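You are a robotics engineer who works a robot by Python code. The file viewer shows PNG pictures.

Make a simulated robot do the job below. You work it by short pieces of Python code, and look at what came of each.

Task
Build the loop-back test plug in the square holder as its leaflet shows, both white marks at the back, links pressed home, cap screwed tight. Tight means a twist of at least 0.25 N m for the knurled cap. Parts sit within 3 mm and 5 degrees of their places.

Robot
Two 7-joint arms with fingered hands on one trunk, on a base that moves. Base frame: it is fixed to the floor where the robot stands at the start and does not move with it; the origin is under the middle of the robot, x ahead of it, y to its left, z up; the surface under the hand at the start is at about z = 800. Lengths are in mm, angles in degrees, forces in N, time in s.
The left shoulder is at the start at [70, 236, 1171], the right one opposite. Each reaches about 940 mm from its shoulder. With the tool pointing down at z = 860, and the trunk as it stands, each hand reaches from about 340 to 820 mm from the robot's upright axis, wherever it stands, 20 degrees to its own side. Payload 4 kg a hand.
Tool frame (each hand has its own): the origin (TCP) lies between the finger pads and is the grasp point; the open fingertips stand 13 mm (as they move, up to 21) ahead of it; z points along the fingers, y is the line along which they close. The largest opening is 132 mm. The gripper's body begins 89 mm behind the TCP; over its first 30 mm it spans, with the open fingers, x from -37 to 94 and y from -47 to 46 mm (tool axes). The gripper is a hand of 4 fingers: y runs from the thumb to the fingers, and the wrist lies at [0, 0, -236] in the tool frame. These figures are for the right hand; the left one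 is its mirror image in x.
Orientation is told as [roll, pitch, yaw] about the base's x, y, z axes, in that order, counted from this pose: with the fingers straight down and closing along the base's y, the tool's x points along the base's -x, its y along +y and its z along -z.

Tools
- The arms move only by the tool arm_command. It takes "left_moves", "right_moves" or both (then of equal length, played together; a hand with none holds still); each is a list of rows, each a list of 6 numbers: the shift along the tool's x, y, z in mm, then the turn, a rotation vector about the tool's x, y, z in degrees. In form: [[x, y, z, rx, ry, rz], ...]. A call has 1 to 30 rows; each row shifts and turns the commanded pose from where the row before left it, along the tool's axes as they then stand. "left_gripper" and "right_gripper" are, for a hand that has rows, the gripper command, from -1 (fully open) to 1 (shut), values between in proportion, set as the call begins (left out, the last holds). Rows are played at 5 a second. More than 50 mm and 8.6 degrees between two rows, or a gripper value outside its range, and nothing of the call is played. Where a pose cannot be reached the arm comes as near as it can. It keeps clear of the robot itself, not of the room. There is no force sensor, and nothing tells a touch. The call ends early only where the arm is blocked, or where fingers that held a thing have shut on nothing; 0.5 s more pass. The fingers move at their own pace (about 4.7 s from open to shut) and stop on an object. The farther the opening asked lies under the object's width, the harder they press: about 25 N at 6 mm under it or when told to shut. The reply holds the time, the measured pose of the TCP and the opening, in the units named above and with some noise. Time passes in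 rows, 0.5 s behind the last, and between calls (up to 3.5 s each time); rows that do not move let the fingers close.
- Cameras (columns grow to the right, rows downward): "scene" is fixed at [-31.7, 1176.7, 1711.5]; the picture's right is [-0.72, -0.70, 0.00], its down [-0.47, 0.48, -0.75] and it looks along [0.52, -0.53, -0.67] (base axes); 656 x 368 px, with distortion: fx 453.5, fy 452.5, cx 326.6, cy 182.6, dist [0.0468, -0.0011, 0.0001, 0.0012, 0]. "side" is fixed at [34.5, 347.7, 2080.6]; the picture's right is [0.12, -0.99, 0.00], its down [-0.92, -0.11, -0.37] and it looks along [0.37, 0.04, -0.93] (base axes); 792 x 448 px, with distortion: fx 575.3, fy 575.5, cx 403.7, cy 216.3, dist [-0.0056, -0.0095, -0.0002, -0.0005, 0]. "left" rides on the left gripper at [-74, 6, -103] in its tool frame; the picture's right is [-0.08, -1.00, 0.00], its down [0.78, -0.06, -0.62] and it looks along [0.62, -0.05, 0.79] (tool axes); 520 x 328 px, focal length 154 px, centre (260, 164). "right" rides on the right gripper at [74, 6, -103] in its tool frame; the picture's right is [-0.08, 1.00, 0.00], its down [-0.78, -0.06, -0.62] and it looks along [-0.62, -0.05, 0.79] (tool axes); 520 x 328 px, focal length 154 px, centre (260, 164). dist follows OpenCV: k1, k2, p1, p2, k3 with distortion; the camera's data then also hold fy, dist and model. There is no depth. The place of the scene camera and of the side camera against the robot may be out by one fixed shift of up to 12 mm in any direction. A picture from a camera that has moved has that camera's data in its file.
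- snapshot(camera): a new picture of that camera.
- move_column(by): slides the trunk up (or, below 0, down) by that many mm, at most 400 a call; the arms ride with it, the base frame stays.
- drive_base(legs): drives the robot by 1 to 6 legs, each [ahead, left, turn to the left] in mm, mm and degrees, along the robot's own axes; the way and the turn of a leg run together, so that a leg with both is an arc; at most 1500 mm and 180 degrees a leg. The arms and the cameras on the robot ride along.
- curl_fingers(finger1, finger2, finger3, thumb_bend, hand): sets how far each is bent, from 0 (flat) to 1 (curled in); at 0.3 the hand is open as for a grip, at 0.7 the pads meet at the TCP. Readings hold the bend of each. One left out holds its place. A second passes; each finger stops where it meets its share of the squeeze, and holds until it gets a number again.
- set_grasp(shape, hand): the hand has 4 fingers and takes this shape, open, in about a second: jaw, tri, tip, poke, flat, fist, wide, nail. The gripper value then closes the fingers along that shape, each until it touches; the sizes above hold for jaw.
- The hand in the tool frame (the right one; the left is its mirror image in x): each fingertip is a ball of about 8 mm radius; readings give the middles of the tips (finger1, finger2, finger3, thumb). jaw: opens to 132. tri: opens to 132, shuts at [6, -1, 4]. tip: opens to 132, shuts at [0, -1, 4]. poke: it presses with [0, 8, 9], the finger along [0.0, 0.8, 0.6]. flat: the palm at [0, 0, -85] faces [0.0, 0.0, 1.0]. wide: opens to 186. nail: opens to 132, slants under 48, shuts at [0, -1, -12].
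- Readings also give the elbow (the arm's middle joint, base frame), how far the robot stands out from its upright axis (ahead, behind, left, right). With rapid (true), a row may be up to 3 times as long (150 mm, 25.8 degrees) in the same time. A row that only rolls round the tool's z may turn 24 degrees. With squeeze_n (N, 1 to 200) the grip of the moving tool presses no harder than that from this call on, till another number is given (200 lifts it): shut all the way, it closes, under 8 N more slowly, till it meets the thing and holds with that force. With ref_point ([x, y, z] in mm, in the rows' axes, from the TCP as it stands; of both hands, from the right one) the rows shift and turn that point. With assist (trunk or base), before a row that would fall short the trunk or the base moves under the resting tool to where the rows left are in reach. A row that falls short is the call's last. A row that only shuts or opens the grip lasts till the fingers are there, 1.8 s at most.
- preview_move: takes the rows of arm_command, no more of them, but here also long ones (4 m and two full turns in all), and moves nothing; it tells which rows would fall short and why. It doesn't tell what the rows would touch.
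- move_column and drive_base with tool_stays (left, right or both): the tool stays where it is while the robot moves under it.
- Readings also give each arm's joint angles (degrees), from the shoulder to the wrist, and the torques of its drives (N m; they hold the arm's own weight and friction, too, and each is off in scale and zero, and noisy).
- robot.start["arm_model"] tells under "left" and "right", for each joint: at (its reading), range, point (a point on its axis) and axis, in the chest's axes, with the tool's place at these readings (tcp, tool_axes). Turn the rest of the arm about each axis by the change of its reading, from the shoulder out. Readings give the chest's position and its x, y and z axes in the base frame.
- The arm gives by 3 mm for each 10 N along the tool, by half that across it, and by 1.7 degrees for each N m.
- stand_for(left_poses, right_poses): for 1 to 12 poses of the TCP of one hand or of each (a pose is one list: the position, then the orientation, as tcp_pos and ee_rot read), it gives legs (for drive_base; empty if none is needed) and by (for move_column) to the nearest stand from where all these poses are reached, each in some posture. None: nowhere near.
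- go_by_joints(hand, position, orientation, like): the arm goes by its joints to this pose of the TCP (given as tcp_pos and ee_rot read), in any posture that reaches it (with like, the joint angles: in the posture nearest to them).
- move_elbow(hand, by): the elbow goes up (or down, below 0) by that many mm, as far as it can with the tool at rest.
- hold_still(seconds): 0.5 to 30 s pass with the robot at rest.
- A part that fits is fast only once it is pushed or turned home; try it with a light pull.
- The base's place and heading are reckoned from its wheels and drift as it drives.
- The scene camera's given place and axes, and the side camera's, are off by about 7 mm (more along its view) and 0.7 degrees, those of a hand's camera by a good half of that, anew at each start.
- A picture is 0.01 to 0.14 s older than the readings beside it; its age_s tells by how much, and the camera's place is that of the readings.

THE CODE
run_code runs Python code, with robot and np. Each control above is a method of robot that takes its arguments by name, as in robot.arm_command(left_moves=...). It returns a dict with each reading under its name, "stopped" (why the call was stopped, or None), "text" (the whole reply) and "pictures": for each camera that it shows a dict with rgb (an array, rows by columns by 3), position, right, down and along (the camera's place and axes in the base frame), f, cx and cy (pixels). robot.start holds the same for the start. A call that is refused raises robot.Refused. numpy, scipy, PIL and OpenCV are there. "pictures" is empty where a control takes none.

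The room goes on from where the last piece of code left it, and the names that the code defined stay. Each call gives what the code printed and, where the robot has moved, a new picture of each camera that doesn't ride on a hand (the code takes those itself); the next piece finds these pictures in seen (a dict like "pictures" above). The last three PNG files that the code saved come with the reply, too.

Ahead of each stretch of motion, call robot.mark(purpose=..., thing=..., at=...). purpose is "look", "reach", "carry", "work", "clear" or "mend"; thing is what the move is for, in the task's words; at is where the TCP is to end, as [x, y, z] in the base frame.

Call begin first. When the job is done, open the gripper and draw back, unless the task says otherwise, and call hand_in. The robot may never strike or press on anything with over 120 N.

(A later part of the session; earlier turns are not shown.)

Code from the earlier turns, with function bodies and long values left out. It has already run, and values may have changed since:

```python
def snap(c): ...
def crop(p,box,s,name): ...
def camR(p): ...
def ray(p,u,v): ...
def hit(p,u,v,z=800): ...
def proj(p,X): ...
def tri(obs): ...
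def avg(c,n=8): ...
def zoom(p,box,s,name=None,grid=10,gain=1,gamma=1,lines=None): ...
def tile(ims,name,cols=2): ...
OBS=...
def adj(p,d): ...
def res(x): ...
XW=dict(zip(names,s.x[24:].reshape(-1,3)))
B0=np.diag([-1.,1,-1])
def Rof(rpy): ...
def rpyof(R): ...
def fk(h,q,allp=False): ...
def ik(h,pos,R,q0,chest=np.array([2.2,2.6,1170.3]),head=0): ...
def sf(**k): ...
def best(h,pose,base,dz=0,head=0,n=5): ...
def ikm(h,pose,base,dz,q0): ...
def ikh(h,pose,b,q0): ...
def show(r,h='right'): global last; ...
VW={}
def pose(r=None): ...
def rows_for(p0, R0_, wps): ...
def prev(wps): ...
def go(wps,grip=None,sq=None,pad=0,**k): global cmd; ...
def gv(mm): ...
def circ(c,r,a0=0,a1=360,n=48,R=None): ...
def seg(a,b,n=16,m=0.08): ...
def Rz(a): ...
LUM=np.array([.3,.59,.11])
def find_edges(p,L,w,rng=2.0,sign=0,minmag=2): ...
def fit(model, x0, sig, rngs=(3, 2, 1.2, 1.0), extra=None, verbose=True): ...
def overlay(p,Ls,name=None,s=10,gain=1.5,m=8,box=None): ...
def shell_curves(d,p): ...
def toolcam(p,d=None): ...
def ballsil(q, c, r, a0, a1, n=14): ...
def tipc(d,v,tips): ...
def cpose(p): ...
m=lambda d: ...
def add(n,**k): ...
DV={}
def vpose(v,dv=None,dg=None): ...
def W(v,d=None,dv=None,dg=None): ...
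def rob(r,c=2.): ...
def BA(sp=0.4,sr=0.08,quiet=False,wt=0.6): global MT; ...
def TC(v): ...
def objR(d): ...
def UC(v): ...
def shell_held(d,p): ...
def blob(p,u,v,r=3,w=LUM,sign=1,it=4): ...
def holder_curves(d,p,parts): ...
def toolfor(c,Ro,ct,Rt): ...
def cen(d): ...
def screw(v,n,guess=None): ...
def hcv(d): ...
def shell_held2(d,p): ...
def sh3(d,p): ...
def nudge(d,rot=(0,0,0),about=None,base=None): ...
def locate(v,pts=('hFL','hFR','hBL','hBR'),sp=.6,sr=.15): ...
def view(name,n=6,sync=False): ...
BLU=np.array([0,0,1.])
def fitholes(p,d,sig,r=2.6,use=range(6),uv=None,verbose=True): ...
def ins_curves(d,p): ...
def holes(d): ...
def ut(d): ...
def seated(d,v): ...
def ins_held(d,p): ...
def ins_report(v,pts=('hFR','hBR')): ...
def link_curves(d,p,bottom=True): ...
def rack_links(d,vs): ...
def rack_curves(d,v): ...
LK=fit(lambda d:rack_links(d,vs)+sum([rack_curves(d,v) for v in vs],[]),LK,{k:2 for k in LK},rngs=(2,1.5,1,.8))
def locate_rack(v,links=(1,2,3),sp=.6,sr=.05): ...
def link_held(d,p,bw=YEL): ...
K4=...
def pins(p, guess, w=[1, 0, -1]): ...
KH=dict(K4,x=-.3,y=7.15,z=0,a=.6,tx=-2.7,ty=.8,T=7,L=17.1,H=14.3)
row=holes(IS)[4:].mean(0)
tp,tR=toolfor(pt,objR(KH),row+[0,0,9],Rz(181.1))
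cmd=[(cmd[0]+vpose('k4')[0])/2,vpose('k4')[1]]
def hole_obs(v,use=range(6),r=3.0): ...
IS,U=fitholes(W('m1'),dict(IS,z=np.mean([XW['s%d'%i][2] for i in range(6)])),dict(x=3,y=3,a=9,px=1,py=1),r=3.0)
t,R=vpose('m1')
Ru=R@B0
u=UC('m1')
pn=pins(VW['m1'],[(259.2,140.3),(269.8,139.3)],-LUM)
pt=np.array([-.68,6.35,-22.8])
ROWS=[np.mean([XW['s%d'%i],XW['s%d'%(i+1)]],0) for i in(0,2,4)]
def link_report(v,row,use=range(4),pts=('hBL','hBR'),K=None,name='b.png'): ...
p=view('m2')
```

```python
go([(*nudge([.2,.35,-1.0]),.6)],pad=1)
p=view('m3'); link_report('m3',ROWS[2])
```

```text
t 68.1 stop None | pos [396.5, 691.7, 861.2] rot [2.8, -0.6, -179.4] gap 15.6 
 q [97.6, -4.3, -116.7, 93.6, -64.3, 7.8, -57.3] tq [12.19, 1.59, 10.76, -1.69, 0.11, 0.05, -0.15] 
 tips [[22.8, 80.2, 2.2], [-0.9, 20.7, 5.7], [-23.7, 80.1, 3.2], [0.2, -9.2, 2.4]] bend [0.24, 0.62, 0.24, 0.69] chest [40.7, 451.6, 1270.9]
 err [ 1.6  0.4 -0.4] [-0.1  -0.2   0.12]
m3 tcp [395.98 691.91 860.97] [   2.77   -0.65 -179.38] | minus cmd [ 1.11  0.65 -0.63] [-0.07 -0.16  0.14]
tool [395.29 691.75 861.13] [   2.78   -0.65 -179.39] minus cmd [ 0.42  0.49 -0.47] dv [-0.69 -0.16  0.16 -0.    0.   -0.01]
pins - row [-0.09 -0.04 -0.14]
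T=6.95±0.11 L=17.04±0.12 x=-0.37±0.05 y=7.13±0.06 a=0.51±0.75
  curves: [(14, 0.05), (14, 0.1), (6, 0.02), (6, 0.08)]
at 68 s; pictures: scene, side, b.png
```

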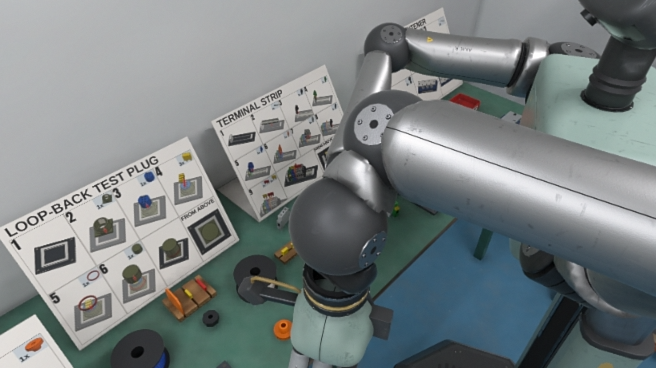

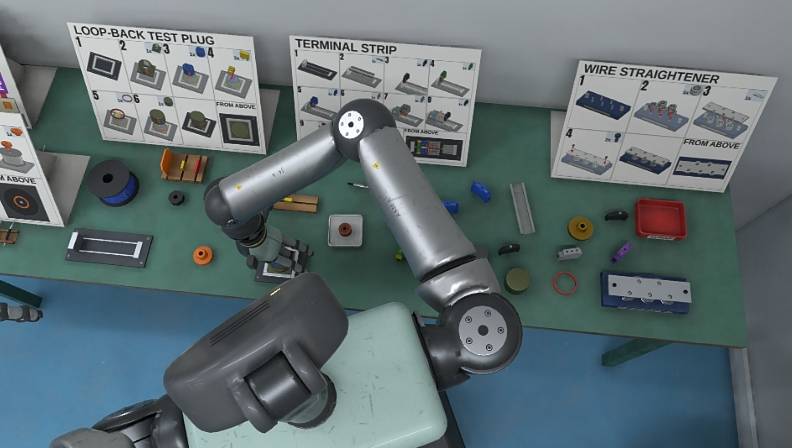

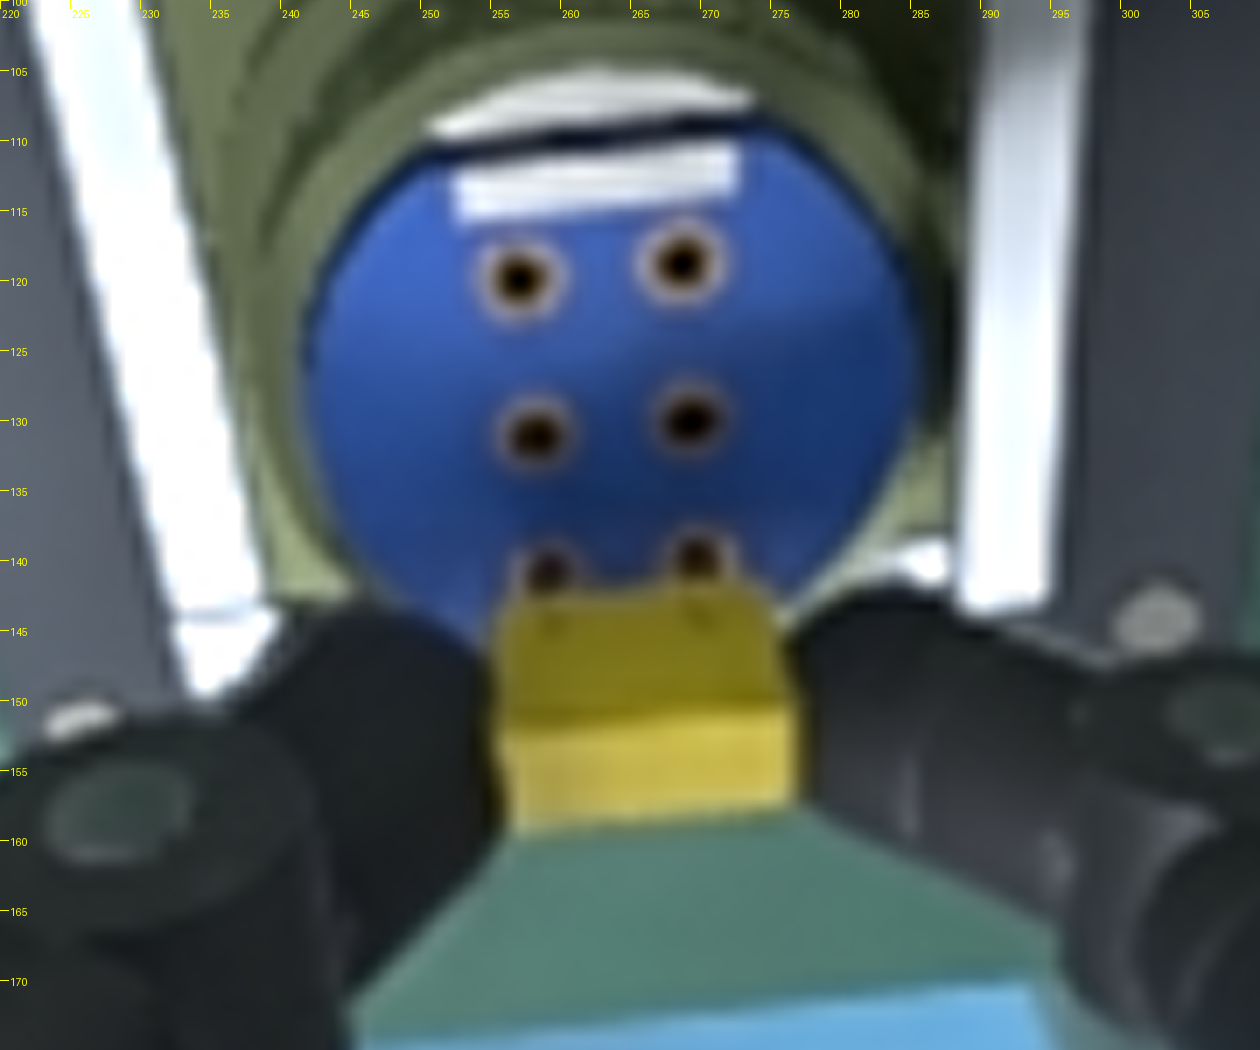

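```python
robot.mark(purpose='work',thing='first link',at=[395,692,852])
go([(*nudge([0,0,-3]),.75)],pad=1)
p=view('m4'); link_report('m4',ROWS[2])
```

```text
t 69.3 stop None | pos [395.0, 691.7, 859.1] rot [2.8, -0.6, -179.4] gap 15.6 
 q [97.2, -4.5, -116.9, 93.3, -64.2, 7.7, -57.3] tq [11.76, 1.01, 9.84, -0.88, 0.09, -0.01, -0.07] 
 tips [[22.8, 80.2, 2.2], [-0.9, 20.7, 5.7], [-23.7, 80.1, 3.2], [0.2, -9.2, 2.4]] bend [0.24, 0.62, 0.24, 0.69] chest [40.7, 451.5, 1270.9]
 err [0.1 0.4 0.5] [-0.1  -0.2   0.12]
m4 tcp [394.91 691.42 859.  ] [   2.87   -0.63 -179.37] | minus cmd [0.04 0.16 0.39] [-0.17 -0.17  0.15]
tool [395.26 691.91 858.6 ] [   2.87   -0.63 -179.38] minus cmd [ 0.39  0.65 -0.01] dv [ 0.35  0.49 -0.4   0.    0.   -0.01]
pins - row [-0.11  0.08 -2.66]
T=6.99±0.11 L=17.07±0.13 x=-0.39±0.05 y=7.10±0.07 a=0.79±0.74
  curves: [(14, 0.01), (14, 0.11), (6, 0.05), (6, 0.1)]
at 69 s; pictures: scene, side, b.png
```

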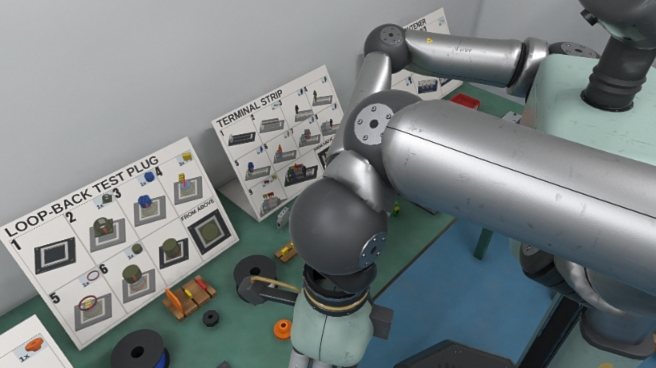

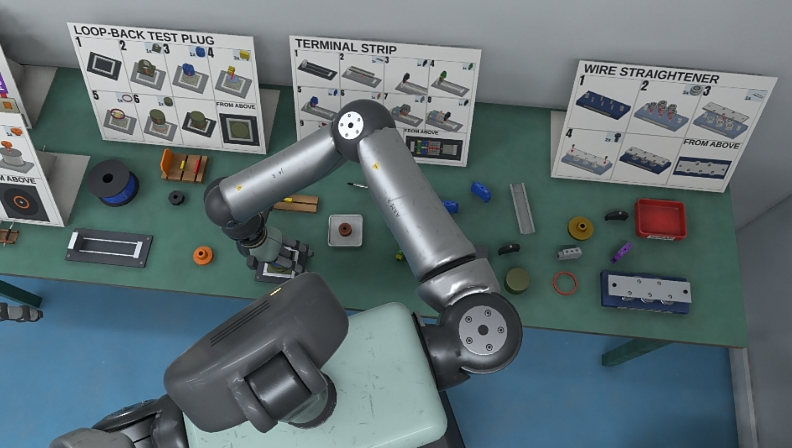

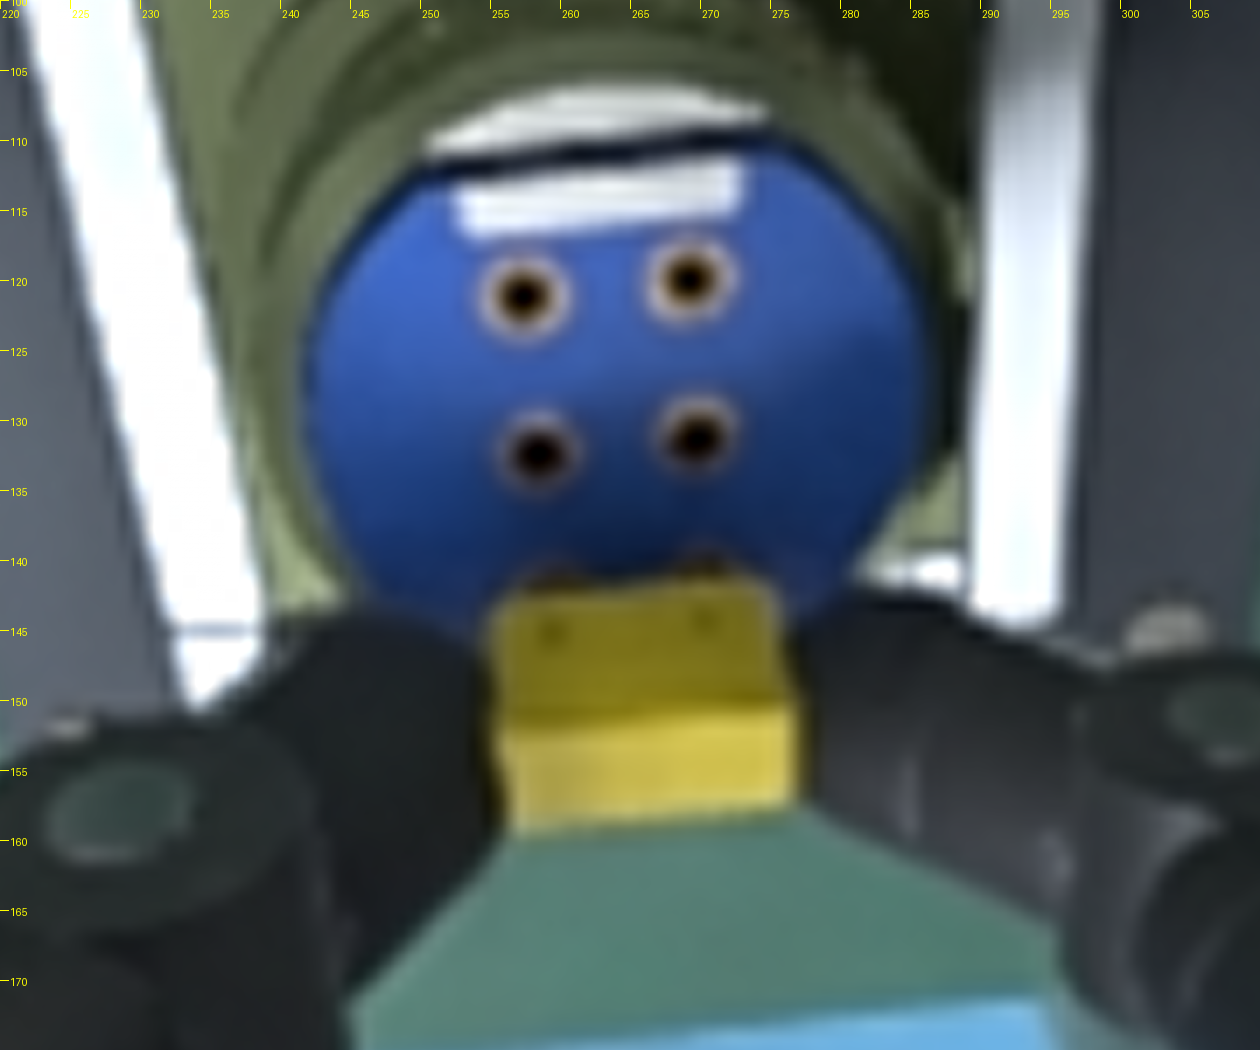

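```python
go([(*nudge([0,0,-6]),1)],pad=1)
p=view('m5'); link_report('m5',ROWS[2])
```

```text
t 70.9 stop None | pos [395.5, 690.5, 851.9] rot [2.8, -0.6, -179.4] gap 13.7 
 q [96.7, -4.6, -117.3, 92.9, -63.8, 7.2, -57.6] tq [12.04, 0.71, 9.45, -0.5, -0.06, -0.09, -0.1] 
 tips [[23.8, 77.4, 4.8], [-0.9, 20.7, 5.7], [-22.8, 77.7, 5.0], [-0.1, -10.4, 4.7]] bend [0.27, 0.62, 0.27, 0.7] chest [40.4, 451.4, 1270.9]
 err [ 0.6 -0.8 -0.7] [-0.1  -0.2   0.12]
m5 tcp [395.36 690.87 852.42] [   2.8    -0.68 -179.39] | minus cmd [ 0.49 -0.38 -0.19] [-0.1  -0.12  0.13]
tool [394.98 691.87 853.15] [   2.84   -0.66 -179.39] minus cmd [0.11 0.62 0.54] dv [-0.39  1.    0.73 -0.04 -0.02 -0.  ]
pins - row [-0.41  0.06 -8.12]
T=6.97±0.10 L=17.33±0.12 x=-0.43±0.05 y=6.76±0.06 a=-1.84±0.74
  curves: [(14, 0.03), (14, 0.1), (6, 0.05), (6, 0.05)]
at 71 s; pictures: scene, side, b.png
```

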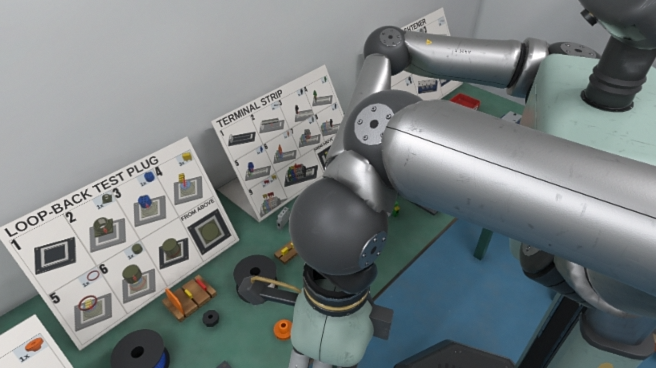

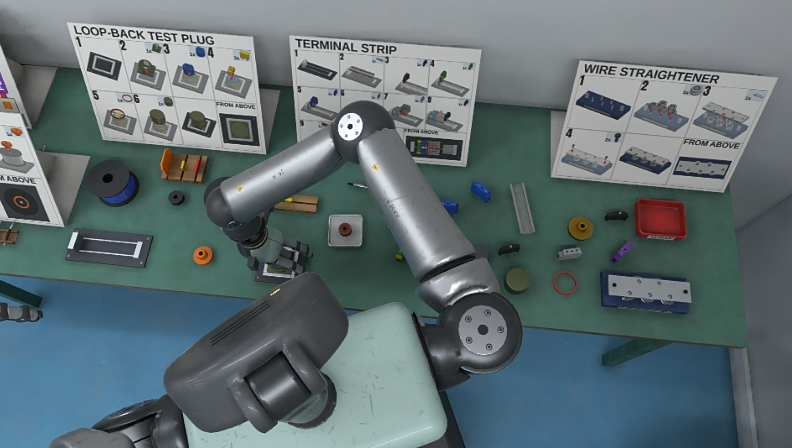

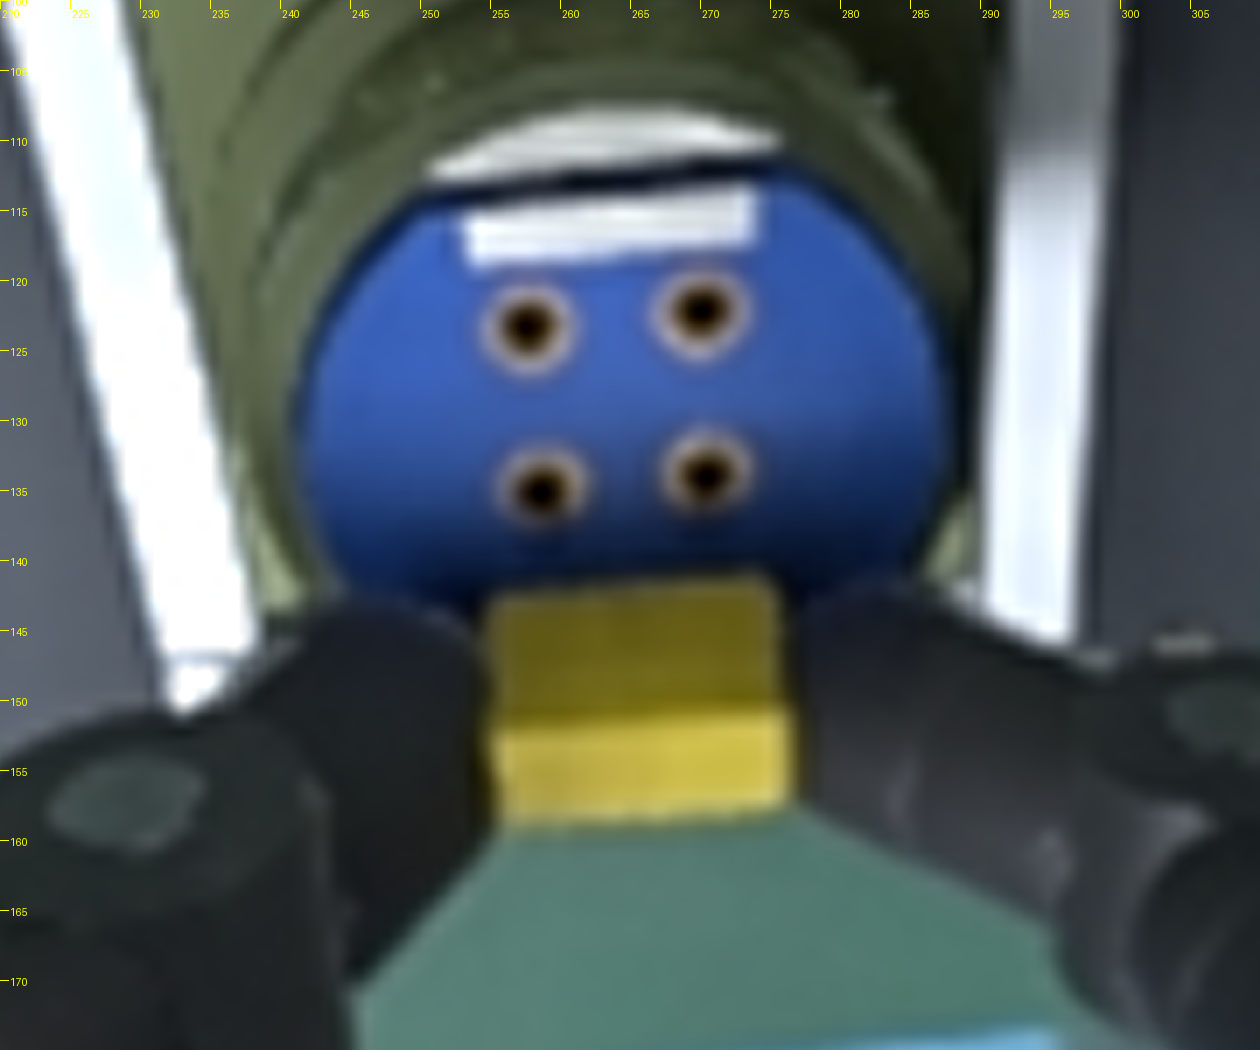

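```python
go([(*nudge([0,0,-3]),.75)],sq=10,pad=2)
p=view('m6'); t,R=link_report('m6',ROWS[2])
def link_world(v,row,z=853):
    return fit(lambda d:link_held(d,W(v),[1,1,0])[:5],dict(x=row[0],y=row[1],z=z,a=181.1,tx=0,ty=0,T=7,L=17.1,H=14.3),dict(y=1,z=3,tx=5,H=1,T=.3,L=.3),rngs=(2,1.2,.8))
for v in('m4','m5','m6'): link_world(v,ROWS[2],859 if v=='m4' else 853)
```

```text
t 72.1 stop None | pos [395.7, 691.9, 852.3] rot [2.7, -0.6, -179.3] gap 14.6 
 q [96.5, -4.6, -117.4, 92.8, -63.7, 7.1, -57.7] tq [11.06, 0.56, 7.08, -1.39, -0.08, -0.09, -0.12] 
 tips [[23.8, 77.4, 4.8], [-0.9, 20.7, 5.7], [-22.8, 77.7, 5.0], [-0.2, -8.8, 2.7]] bend [0.27, 0.62, 0.27, 0.7] chest [39.4, 451.3, 1270.9]
 err [0.8 0.6 2.7] [ 0.   -0.2   0.22]
m6 tcp [395.48 691.69 851.82] [   2.7    -0.64 -179.29] | minus cmd [0.61 0.44 2.21] [-0.   -0.16  0.23]
tool [395.04 692.22 851.88] [   2.8    -0.62 -179.33] minus cmd [0.17 0.96 2.27] dv [-0.44  0.52  0.06 -0.1  -0.02 -0.04]
pins - row [-0.32  0.42 -9.39]
T=7.14±0.11 L=17.33±0.13 x=0.10±0.05 y=7.19±0.07 a=-0.98±0.72
  curves: [(14, 0.05), (14, 0.1), (6, 0.09), (6, 0.11)]
y=684.81±0.07 z=859.17±0.07 tx=0.45±1.02 T=6.95±0.10 L=17.04±0.12 H=15.01±0.21
  curves: [(14, 0.05), (14, 0.1), (6, 0.02), (6, 0.08), (8, 0.15)]
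y=685.20±0.06 z=854.02±0.07 tx=-3.11±1.02 T=6.93±0.10 L=17.20±0.11 H=15.35±0.18
  curves: [(14, 0.01), (14, 0.12), (6, 0.01), (6, 0.0), (8, 0.05)]
y=685.11±0.07 z=853.39±0.07 tx=-1.83±0.99 T=7.06±0.10 L=17.13±0.12 H=14.93±0.19
  curves: [(14, 0.05), (14, 0.1), (6, 0.1), (6, 0.1), (8, 0.09)]
at 72 s; pictures: scene, side, b.png
```

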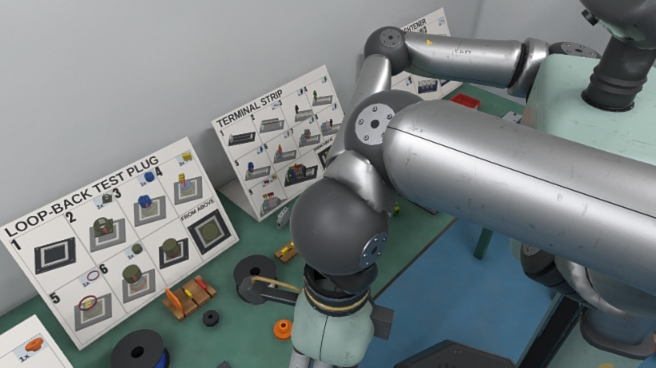

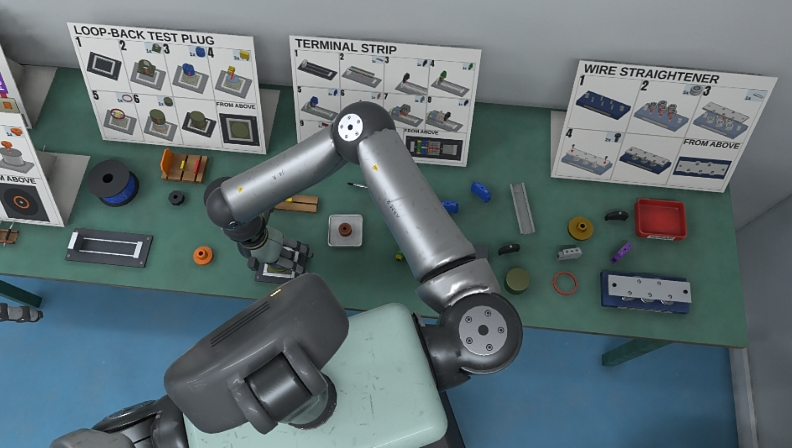

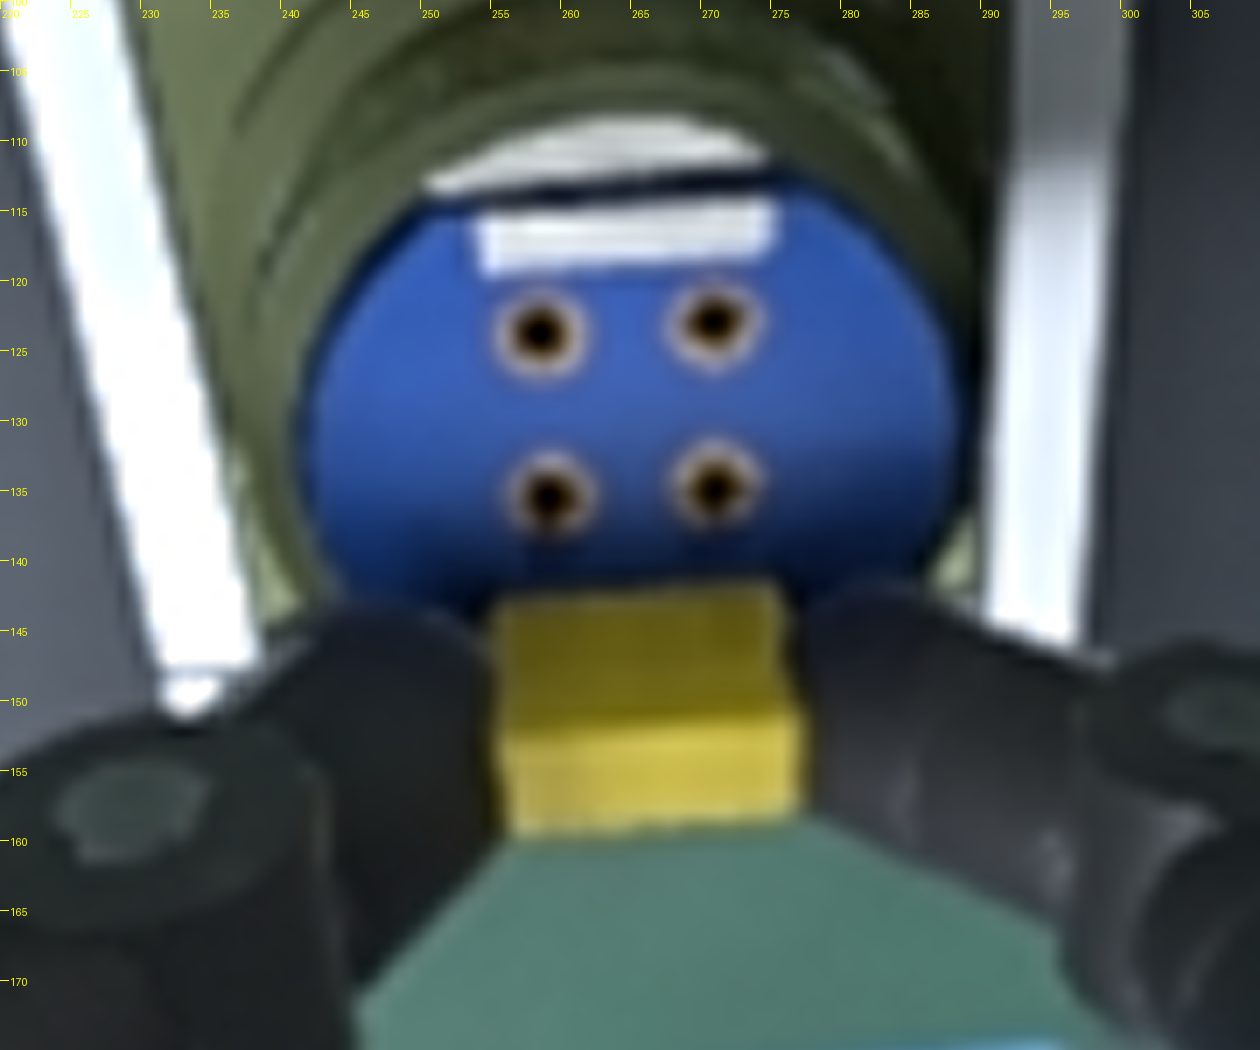

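```python
def ins_state(v,use=range(4),pts=('hBL','hBR')):
    import io,contextlib
    for i in range(6): OBS['s%d'%i].pop(v,None)
    with contextlib.redirect_stdout(io.StringIO()): t,R=locate(v,pts,sr=.05)
    print(v,'tool',t.round(2),'minus cmd',(t-VW[v]['cmd'][0]).round(2),end=' | ')
    return fitholes(W(v),dict(IS),dict(x=.15,y=1,z=3,a=3),r=3.3,use=use)[0]
go([(*nudge([0,0,4.5]),1.2)],pad=1)
p=view('m7')
for v in('m4','m5','m6','m7'): ins_state(v)
link_world('m7',ROWS[2],855)
zoom(p,(220,100,310,175),14,'b.png',grid=5,gain=1.5)
```

```text
t 73.2 stop None | pos [395.3, 691.6, 852.8] rot [2.7, -0.6, -179.4] gap 14.2 
 q [96.7, -4.4, -117.2, 93.3, -63.8, 7.1, -57.5] tq [12.2, 1.32, 10.45, -0.96, -0.28, 0.16, -0.07] 
 tips [[23.8, 77.4, 4.8], [-0.9, 20.7, 5.7], [-22.8, 77.7, 5.0], [0.0, -10.0, 3.6]] bend [0.27, 0.62, 0.27, 0.7] chest [39.8, 452.2, 1271.3]
 err [ 0.4  0.3 -1.3] [ 0.   -0.2   0.12]
m7 tcp [394.64 691.39 853.51] [   2.73   -0.64 -179.37] | minus cmd [-0.23  0.13 -0.6 ] [-0.03 -0.16  0.15]
m4 tool [395.24 691.92 859.08] minus cmd [0.36 0.67 0.48] | x=407.52±0.13 y=684.63±0.04 z=839.73±0.27 a=1.02±0.25 rms px 0.082
m5 tool [394.99 691.65 853.66] minus cmd [0.11 0.39 1.06] | x=407.93±0.13 y=684.39±0.04 z=840.55±0.26 a=0.40±0.24 rms px 0.251
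m6 tool [395.09 691.72 852.23] minus cmd [0.22 0.46 2.63] | x=408.11±0.13 y=684.13±0.04 z=840.64±0.25 a=-0.72±0.24 rms px 0.32
m7 tool [395.09 691.07 853.61] minus cmd [ 0.21 -0.18 -0.49] | x=407.98±0.13 y=683.82±0.04 z=840.75±0.26 a=-1.55±0.24 rms px 0.262
y=684.31±0.07 z=854.17±0.07 tx=-3.64±0.97 T=6.89±0.10 L=17.03±0.13 H=15.40±0.19
  curves: [(14, 0.01), (14, 0.05), (6, 0.1), (6, 0.11), (8, 0.1)]
at 73 s; pictures: scene, side, b.png
```

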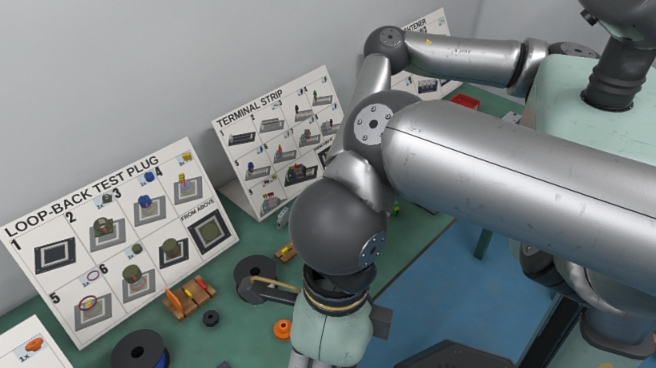

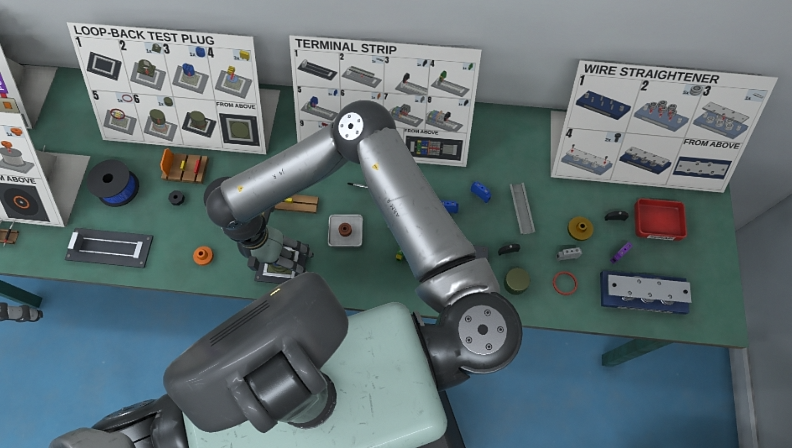

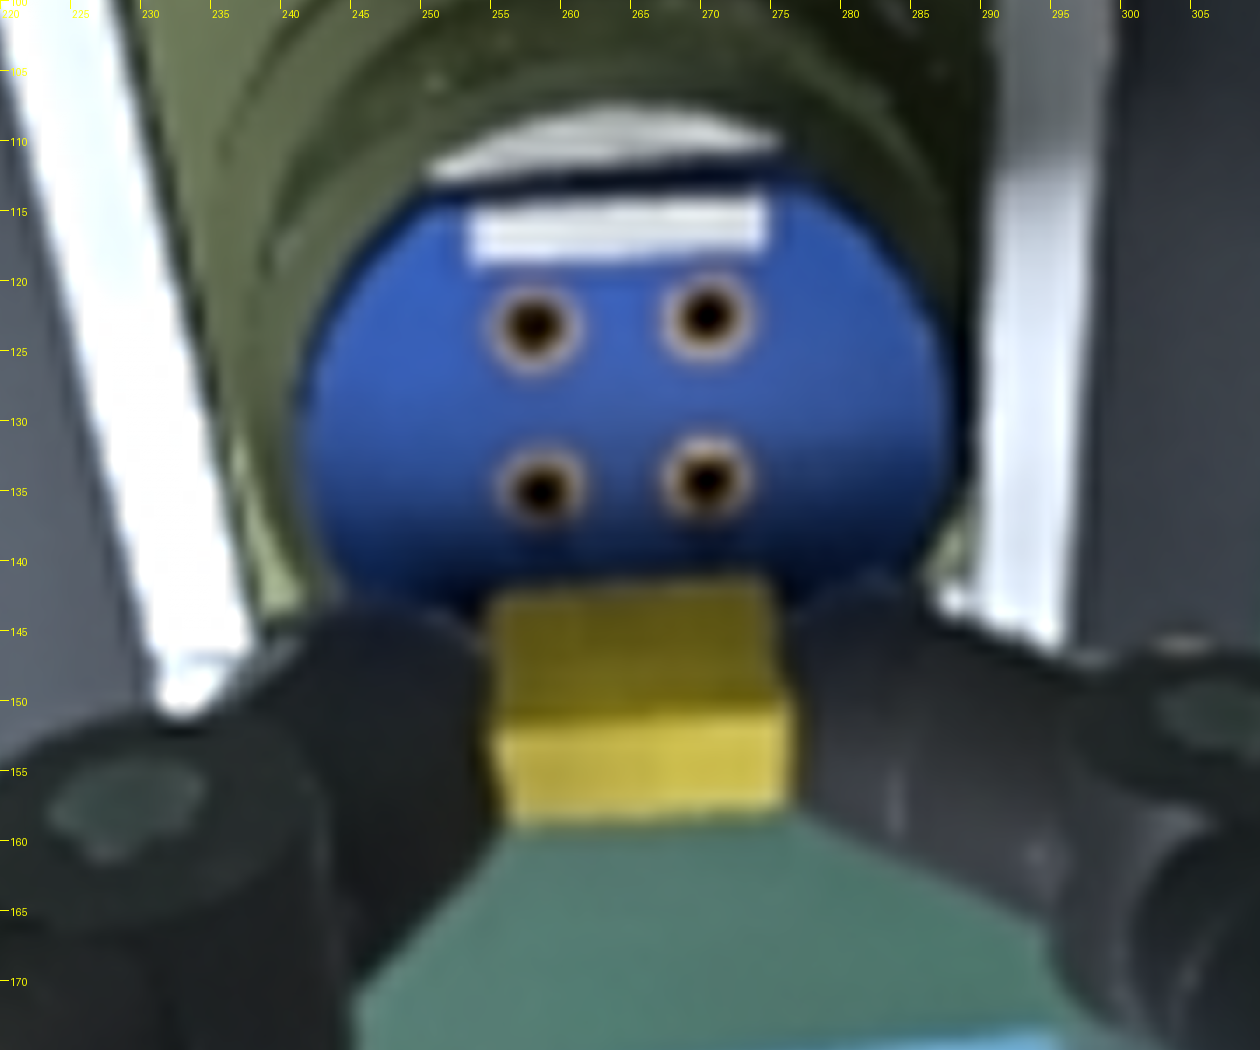

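```python
go([(*nudge([0,.3,2.5]),1.25)],pad=1)
p=view('m8'); ins_state('m8'); link_world('m8',ROWS[2],856)
tile([zoom(VW[v],(225,95,305,170),9,grid=5,gain=1.5) for v in('m7','m8')],'b.png')
```

```text
t 74.1 stop None | pos [394.2, 691.4, 856.4] rot [2.8, -0.6, -179.4] gap 14.2 
 q [97.0, -4.5, -117.0, 93.2, -64.1, 7.4, -57.4] tq [12.98, 0.58, 10.15, -1.18, -0.11, 0.03, -0.11] 
 tips [[23.8, 77.4, 4.8], [-0.9, 20.7, 5.7], [-22.8, 77.7, 5.0], [0.0, -10.0, 3.6]] bend [0.27, 0.62, 0.27, 0.7] chest [39.7, 452.1, 1271.4]
 err [-0.7 -0.2 -0.2] [-0.1  -0.2   0.12]
m8 tcp [394.74 691.11 856.65] [   2.83   -0.67 -179.42] | minus cmd [-0.13 -0.45  0.05] [-0.13 -0.13  0.1 ]
m8 tool [395.15 691.73 856.34] minus cmd [ 0.28  0.18 -0.27] | x=407.89±0.13 y=684.30±0.04 z=843.19±0.26 a=-1.25±0.24 rms px 0.237
y=684.93±0.07 z=857.03±0.07 tx=-4.15±1.02 T=6.92±0.10 L=16.95±0.14 H=15.57±0.19
  curves: [(14, 0.02), (14, 0.07), (6, 0.02), (6, 0.2), (8, 0.09)]
at 74 s; pictures: scene, side, b.png
```

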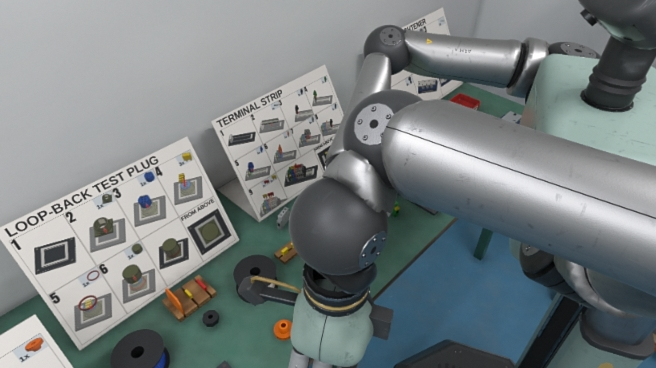

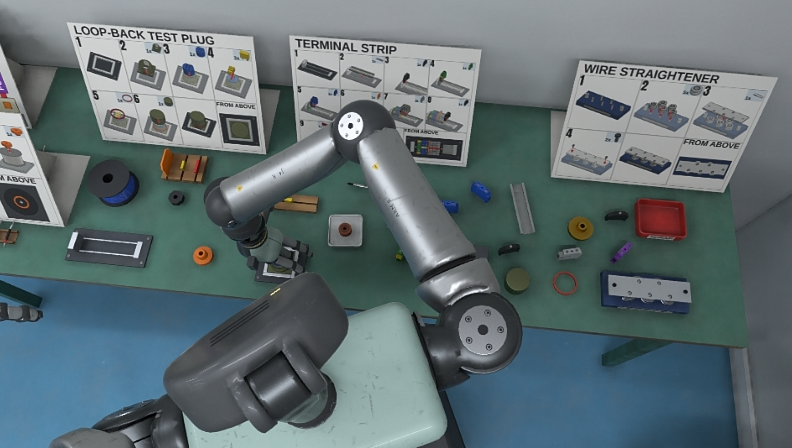

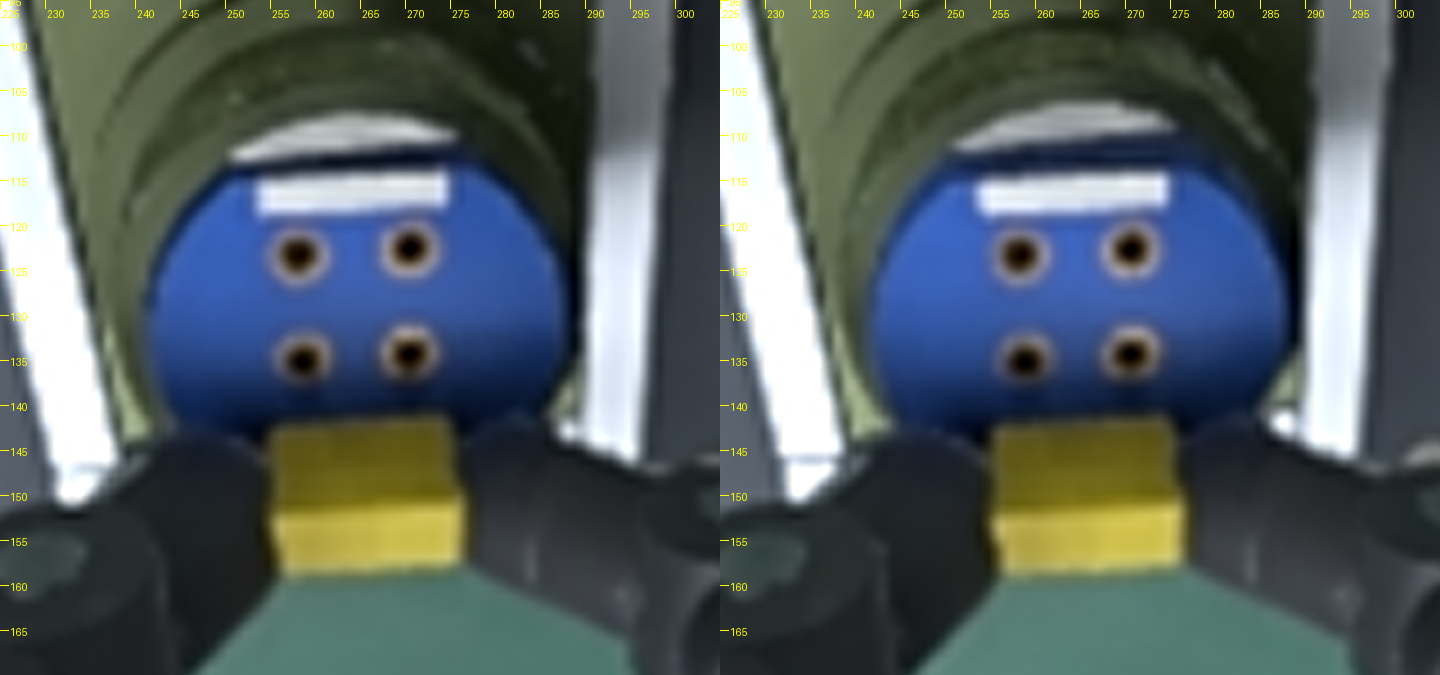

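```python
go([(*nudge([0,.3,-4.6]),1.6)])
robot.mark(purpose='clear',thing='first link',at=[397,692,880])
go([],grip=gv(36),pad=3)
p=view('m9')
go([(*nudge([0,0,22]),11)])
p=view('m10')
for v in('m9','m10'): I9=ins_state(v); link_world(v,ROWS[2],853.3)
tile([zoom(VW[v],b,9,grid=5,gain=1.5) for v,b in(('m9',(215,95,305,170)),('m10',(215,80,305,155)))],'b.png')
sp_=tri([(W('v0'),300,95.5),(W('h1'),471.5,69),(W('k1'),77,171.5)]);print(sp_)
SP=fit(lambda d:[(W('k1'),circ(cen(d),d['r'],170,290,30),LUM,0),(W('h1'),circ(cen(d),d['r'],170,290,30),LUM,0),(W('v0'),circ(cen(d),d['r'],-90,100,30),LUM,0)],dict(zip('xyz',sp_[0]),r=50),dict(x=5,y=5,z=5,r=5))
```

```text
t 74.9 stop None | pos [395.6, 692.8, 853.0] rot [2.8, -0.6, -179.4] gap 14.2 
 q [96.6, -4.7, -117.2, 92.8, -63.9, 7.2, -57.6] tq [11.26, 1.68, 8.8, -1.36, 0.14, -0.17, -0.06] 
 tips [[23.8, 77.4, 4.8], [-0.9, 20.7, 5.7], [-22.8, 77.7, 5.0], [0.0, -10.0, 3.6]] bend [0.27, 0.62, 0.27, 0.7] chest [39.5, 451.9, 1271.5]
 err [0.7 0.9 1. ] [-0.1  -0.2   0.12]
t 77.4 stop None | pos [396.1, 691.9, 852.2] rot [2.8, -0.6, -179.4] gap 36.6 
 q [96.5, -4.6, -117.3, 92.8, -63.8, 7.2, -57.7] tq [11.87, 1.81, 10.92, -1.11, 0.0, 0.01, -0.01] 
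 tips [[23.3, 100.0, -10.0], [0.9, 25.6, 5.3], [-23.2, 98.6, -8.4], [-0.8, -27.0, 3.6]] bend [0.02, 0.59, 0.04, 0.59] chest [39.7, 452.1, 1271.4]
 err [1.2 0.  0.2] [-0.1  -0.2   0.12]
m9 tcp [396.   692.   851.99] [   2.77   -0.66 -179.41] | minus cmd [ 1.13  0.14 -0.02] [-0.07 -0.14  0.11]
t 78.3 stop None | pos [394.7, 691.2, 874.0] rot [2.8, -0.6, -179.4] gap 36.5 
 q [98.7, -3.8, -115.4, 94.7, -65.3, 8.5, -56.8] tq [12.93, 1.21, 11.21, -0.36, -0.01, 0.07, 0.02] 
 tips [[23.3, 100.0, -10.0], [0.9, 25.6, 5.3], [-23.2, 98.6, -8.4], [-0.8, -27.0, 3.6]] bend [0.02, 0.59, 0.04, 0.59] chest [39.7, 452.0, 1271.4]
 err [-0.2 -0.7 -0. ] [-0.1  -0.2   0.12]
m10 tcp [394.34 691.06 873.81] [   2.79   -0.64 -179.4 ] | minus cmd [-0.54 -0.8  -0.19] [-0.09 -0.16  0.12]
m9 tool [395.55 691.95 852.16] minus cmd [0.68 0.09 0.16] | x=407.83±0.13 y=684.31±0.04 z=838.55±0.26 a=-1.08±0.24 rms px 0.231
y=684.67±0.07 z=852.80±0.08 tx=-1.51±0.99 T=7.14±0.11 L=17.85±0.13 H=14.90±0.20
  curves: [(14, 0.1), (14, 0.1), (6, 0.09), (6, 0.11), (8, 0.1)]
m10 tool [395.51 691.57 873.74] minus cmd [ 0.63 -0.29 -0.27] | x=407.74±0.13 y=684.40±0.04 z=838.23±0.31 a=-0.82±0.27 rms px 0.166
y=684.89±0.09 z=852.53±0.09 tx=-2.43±1.21 T=7.30±0.11 L=17.87±0.18 H=15.17±0.25
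  curves: [(14, 0.01), (14, 0.1), (5, 0.19), (5, 0.01), (8, 0.1)]
(array([535.83982905, 835.68642504, 855.18679531]), [array([0.1, 0.1]), array([0.3, 0.1]), array([ 0.6, -0. ])])
x=535.25±0.10 y=835.20±0.11 z=855.49±0.09 r=50.13±0.09
  curves: [(28, 0.28), (27, 0.11), (28, 0.09)]
at 78 s; pictures: scene, side, b.png
```

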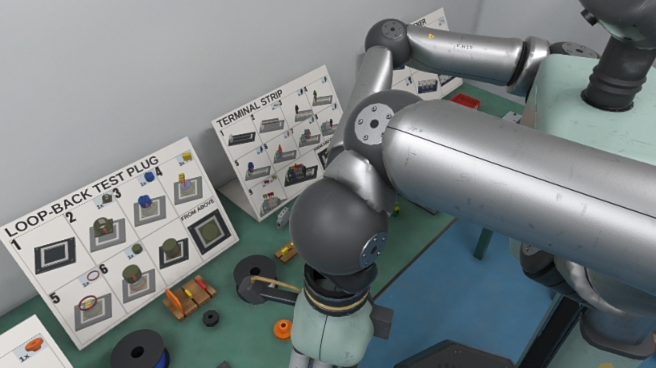

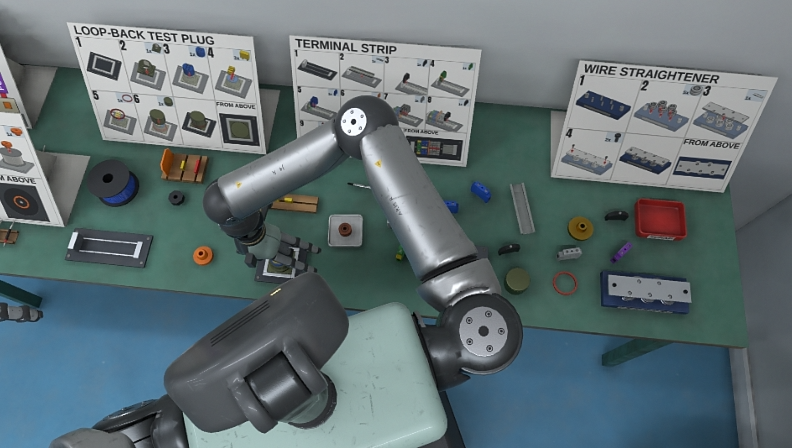

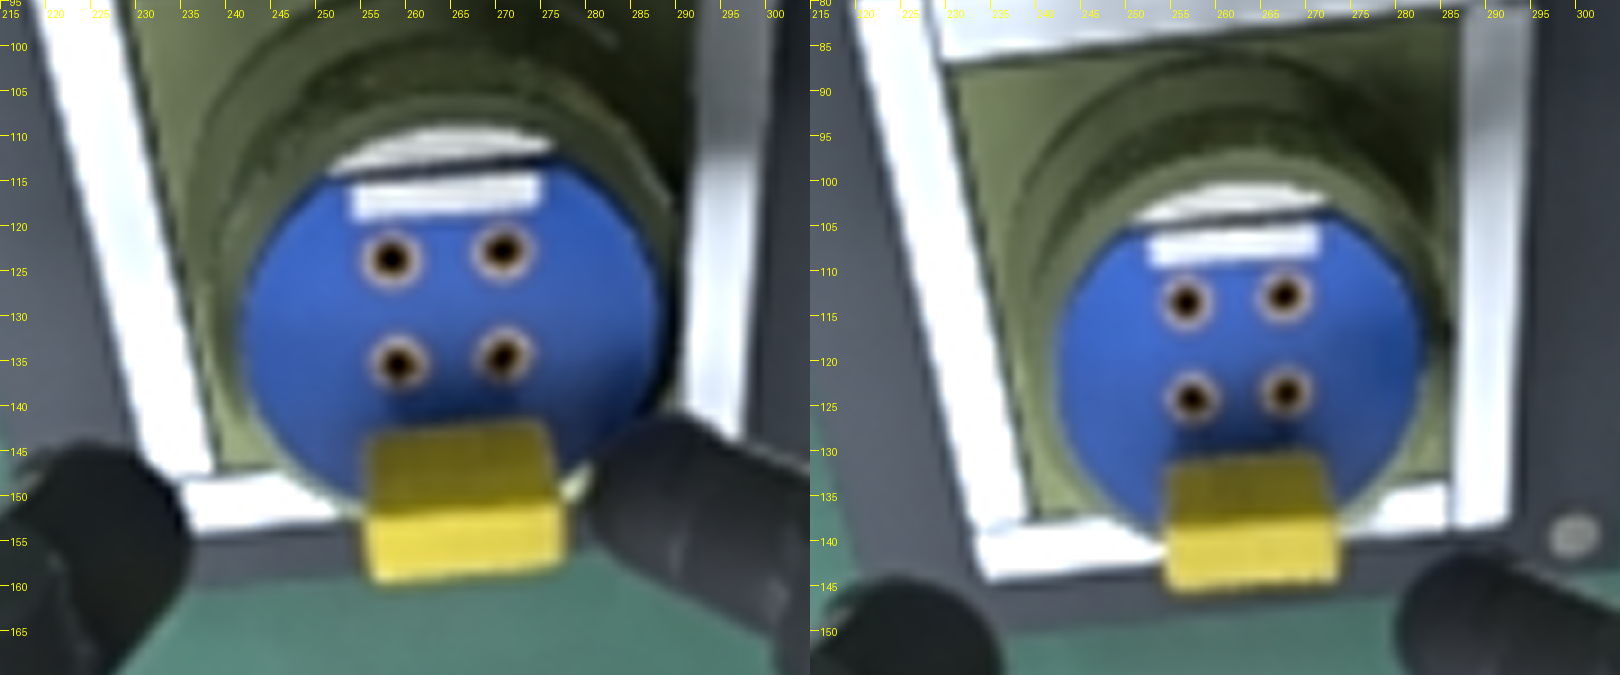

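```python
robot.mark(purpose='reach',thing='second link',at=[556,730,826])
cmd=list(vpose('m10'))
go([([540,726,868],[0,0,181.3],35),([556.4,730.3,850],[0,0,181.3],10)],grip=gv(26),pad=1)
p=view('n1')
def locate_rack(v,links=(),sp=.6,sr=.05,idx=(0,3)):
    def mdl(d):
        DV[v]=np.array([d[k] for k in 'abcdef']); p=W(v)
        o=sum([link_curves(dict(LK,x=LK['x%d'%i],y=LK['y%d'%i],T=7.3),p,False) for i in links],[])
        c=np.array([LK['rx'],LK['ry'],LK['rz']]);R=Rz(LK['ra']);K=lambda x,y:c+R@[x,y,0]
        rc=rack_curves(LK,v); return o+[rc[i] for i in idx]+[(p,seg(K(3,60),K(20,60),6),[1,0,0],0)]
    d=fit(mdl,dict.fromkeys('abcdef',0.),dict(zip('abcdef',[sp]*3+[sr]*3)),rngs=(2.5,1.5,1,.8)); Ls=[c[1] for c in mdl(d)]
    t,R=vpose(v); print(v,'tool',t.round(2),rpyof(R).round(2),'minus cmd',(t-cmd[0]).round(2)); return Ls
Ls=locate_rack('n1')
for y in(728.3,696): e=fit(lambda d:link_curves(d,W('n1'),False),dict(x=556.8,y=y,z=LK['z'],a=1.3,T=7.3,L=17.5),dict(x=2,y=3,T=.5,L=.5),rngs=(2,1.2,.8))
zoom(W('n1'),(200,95,380,190),7,'b.png',grid=5,gain=1.2,lines=Ls)
```

```text
t 80.3 stop None | pos [556.5, 731.2, 850.1] rot [0.3, -0.1, -179.0] gap 25.8 
 q [95.1, -5.9, -125.0, 62.6, -59.7, 20.3, -82.8] tq [14.96, 0.99, 8.29, -2.71, 0.09, 0.0, -0.02] 
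 tips [[23.6, 102.9, -11.9], [0.8, 19.2, 5.4], [-23.0, 103.0, -12.3], [-0.3, -21.6, 3.3]] bend [0.01, 0.63, 0.0, 0.62] chest [40.3, 452.4, 1271.4]
 err [0.1 0.9 0.1] [-0.3   0.09 -0.3 ]
n1 tcp [556.66 730.89 850.5 ] [ 2.6000e-01 -1.0000e-01 -1.7892e+02] | minus cmd [0.26 0.59 0.5 ] [-0.27  0.1  -0.22]
a=-0.61±0.11 b=-0.02±0.11 c=-0.06±0.21 d=0.00±0.05 e=0.00±0.05 f=0.00±0.05
  curves: [(20, 0.2), (5, 0.11), (6, 0.1)]
n1 tool [556.05 730.87 850.44] [ 2.6000e-01 -1.0000e-01 -1.7892e+02] minus cmd [-0.35  0.57  0.44]
x=556.43±0.07 y=728.40±0.08 T=7.26±0.14 L=17.22±0.16
  curves: [(10, 0.15), (10, 0.11), (5, 0.1), (5, 0.01)]
x=556.99±0.07 y=695.53±0.08 T=6.77±0.13 L=16.39±0.16
  curves: [(10, 0.1), (10, 0.05), (5, 0.02), (5, 0.11)]
at 80 s; pictures: scene, side, b.png
```

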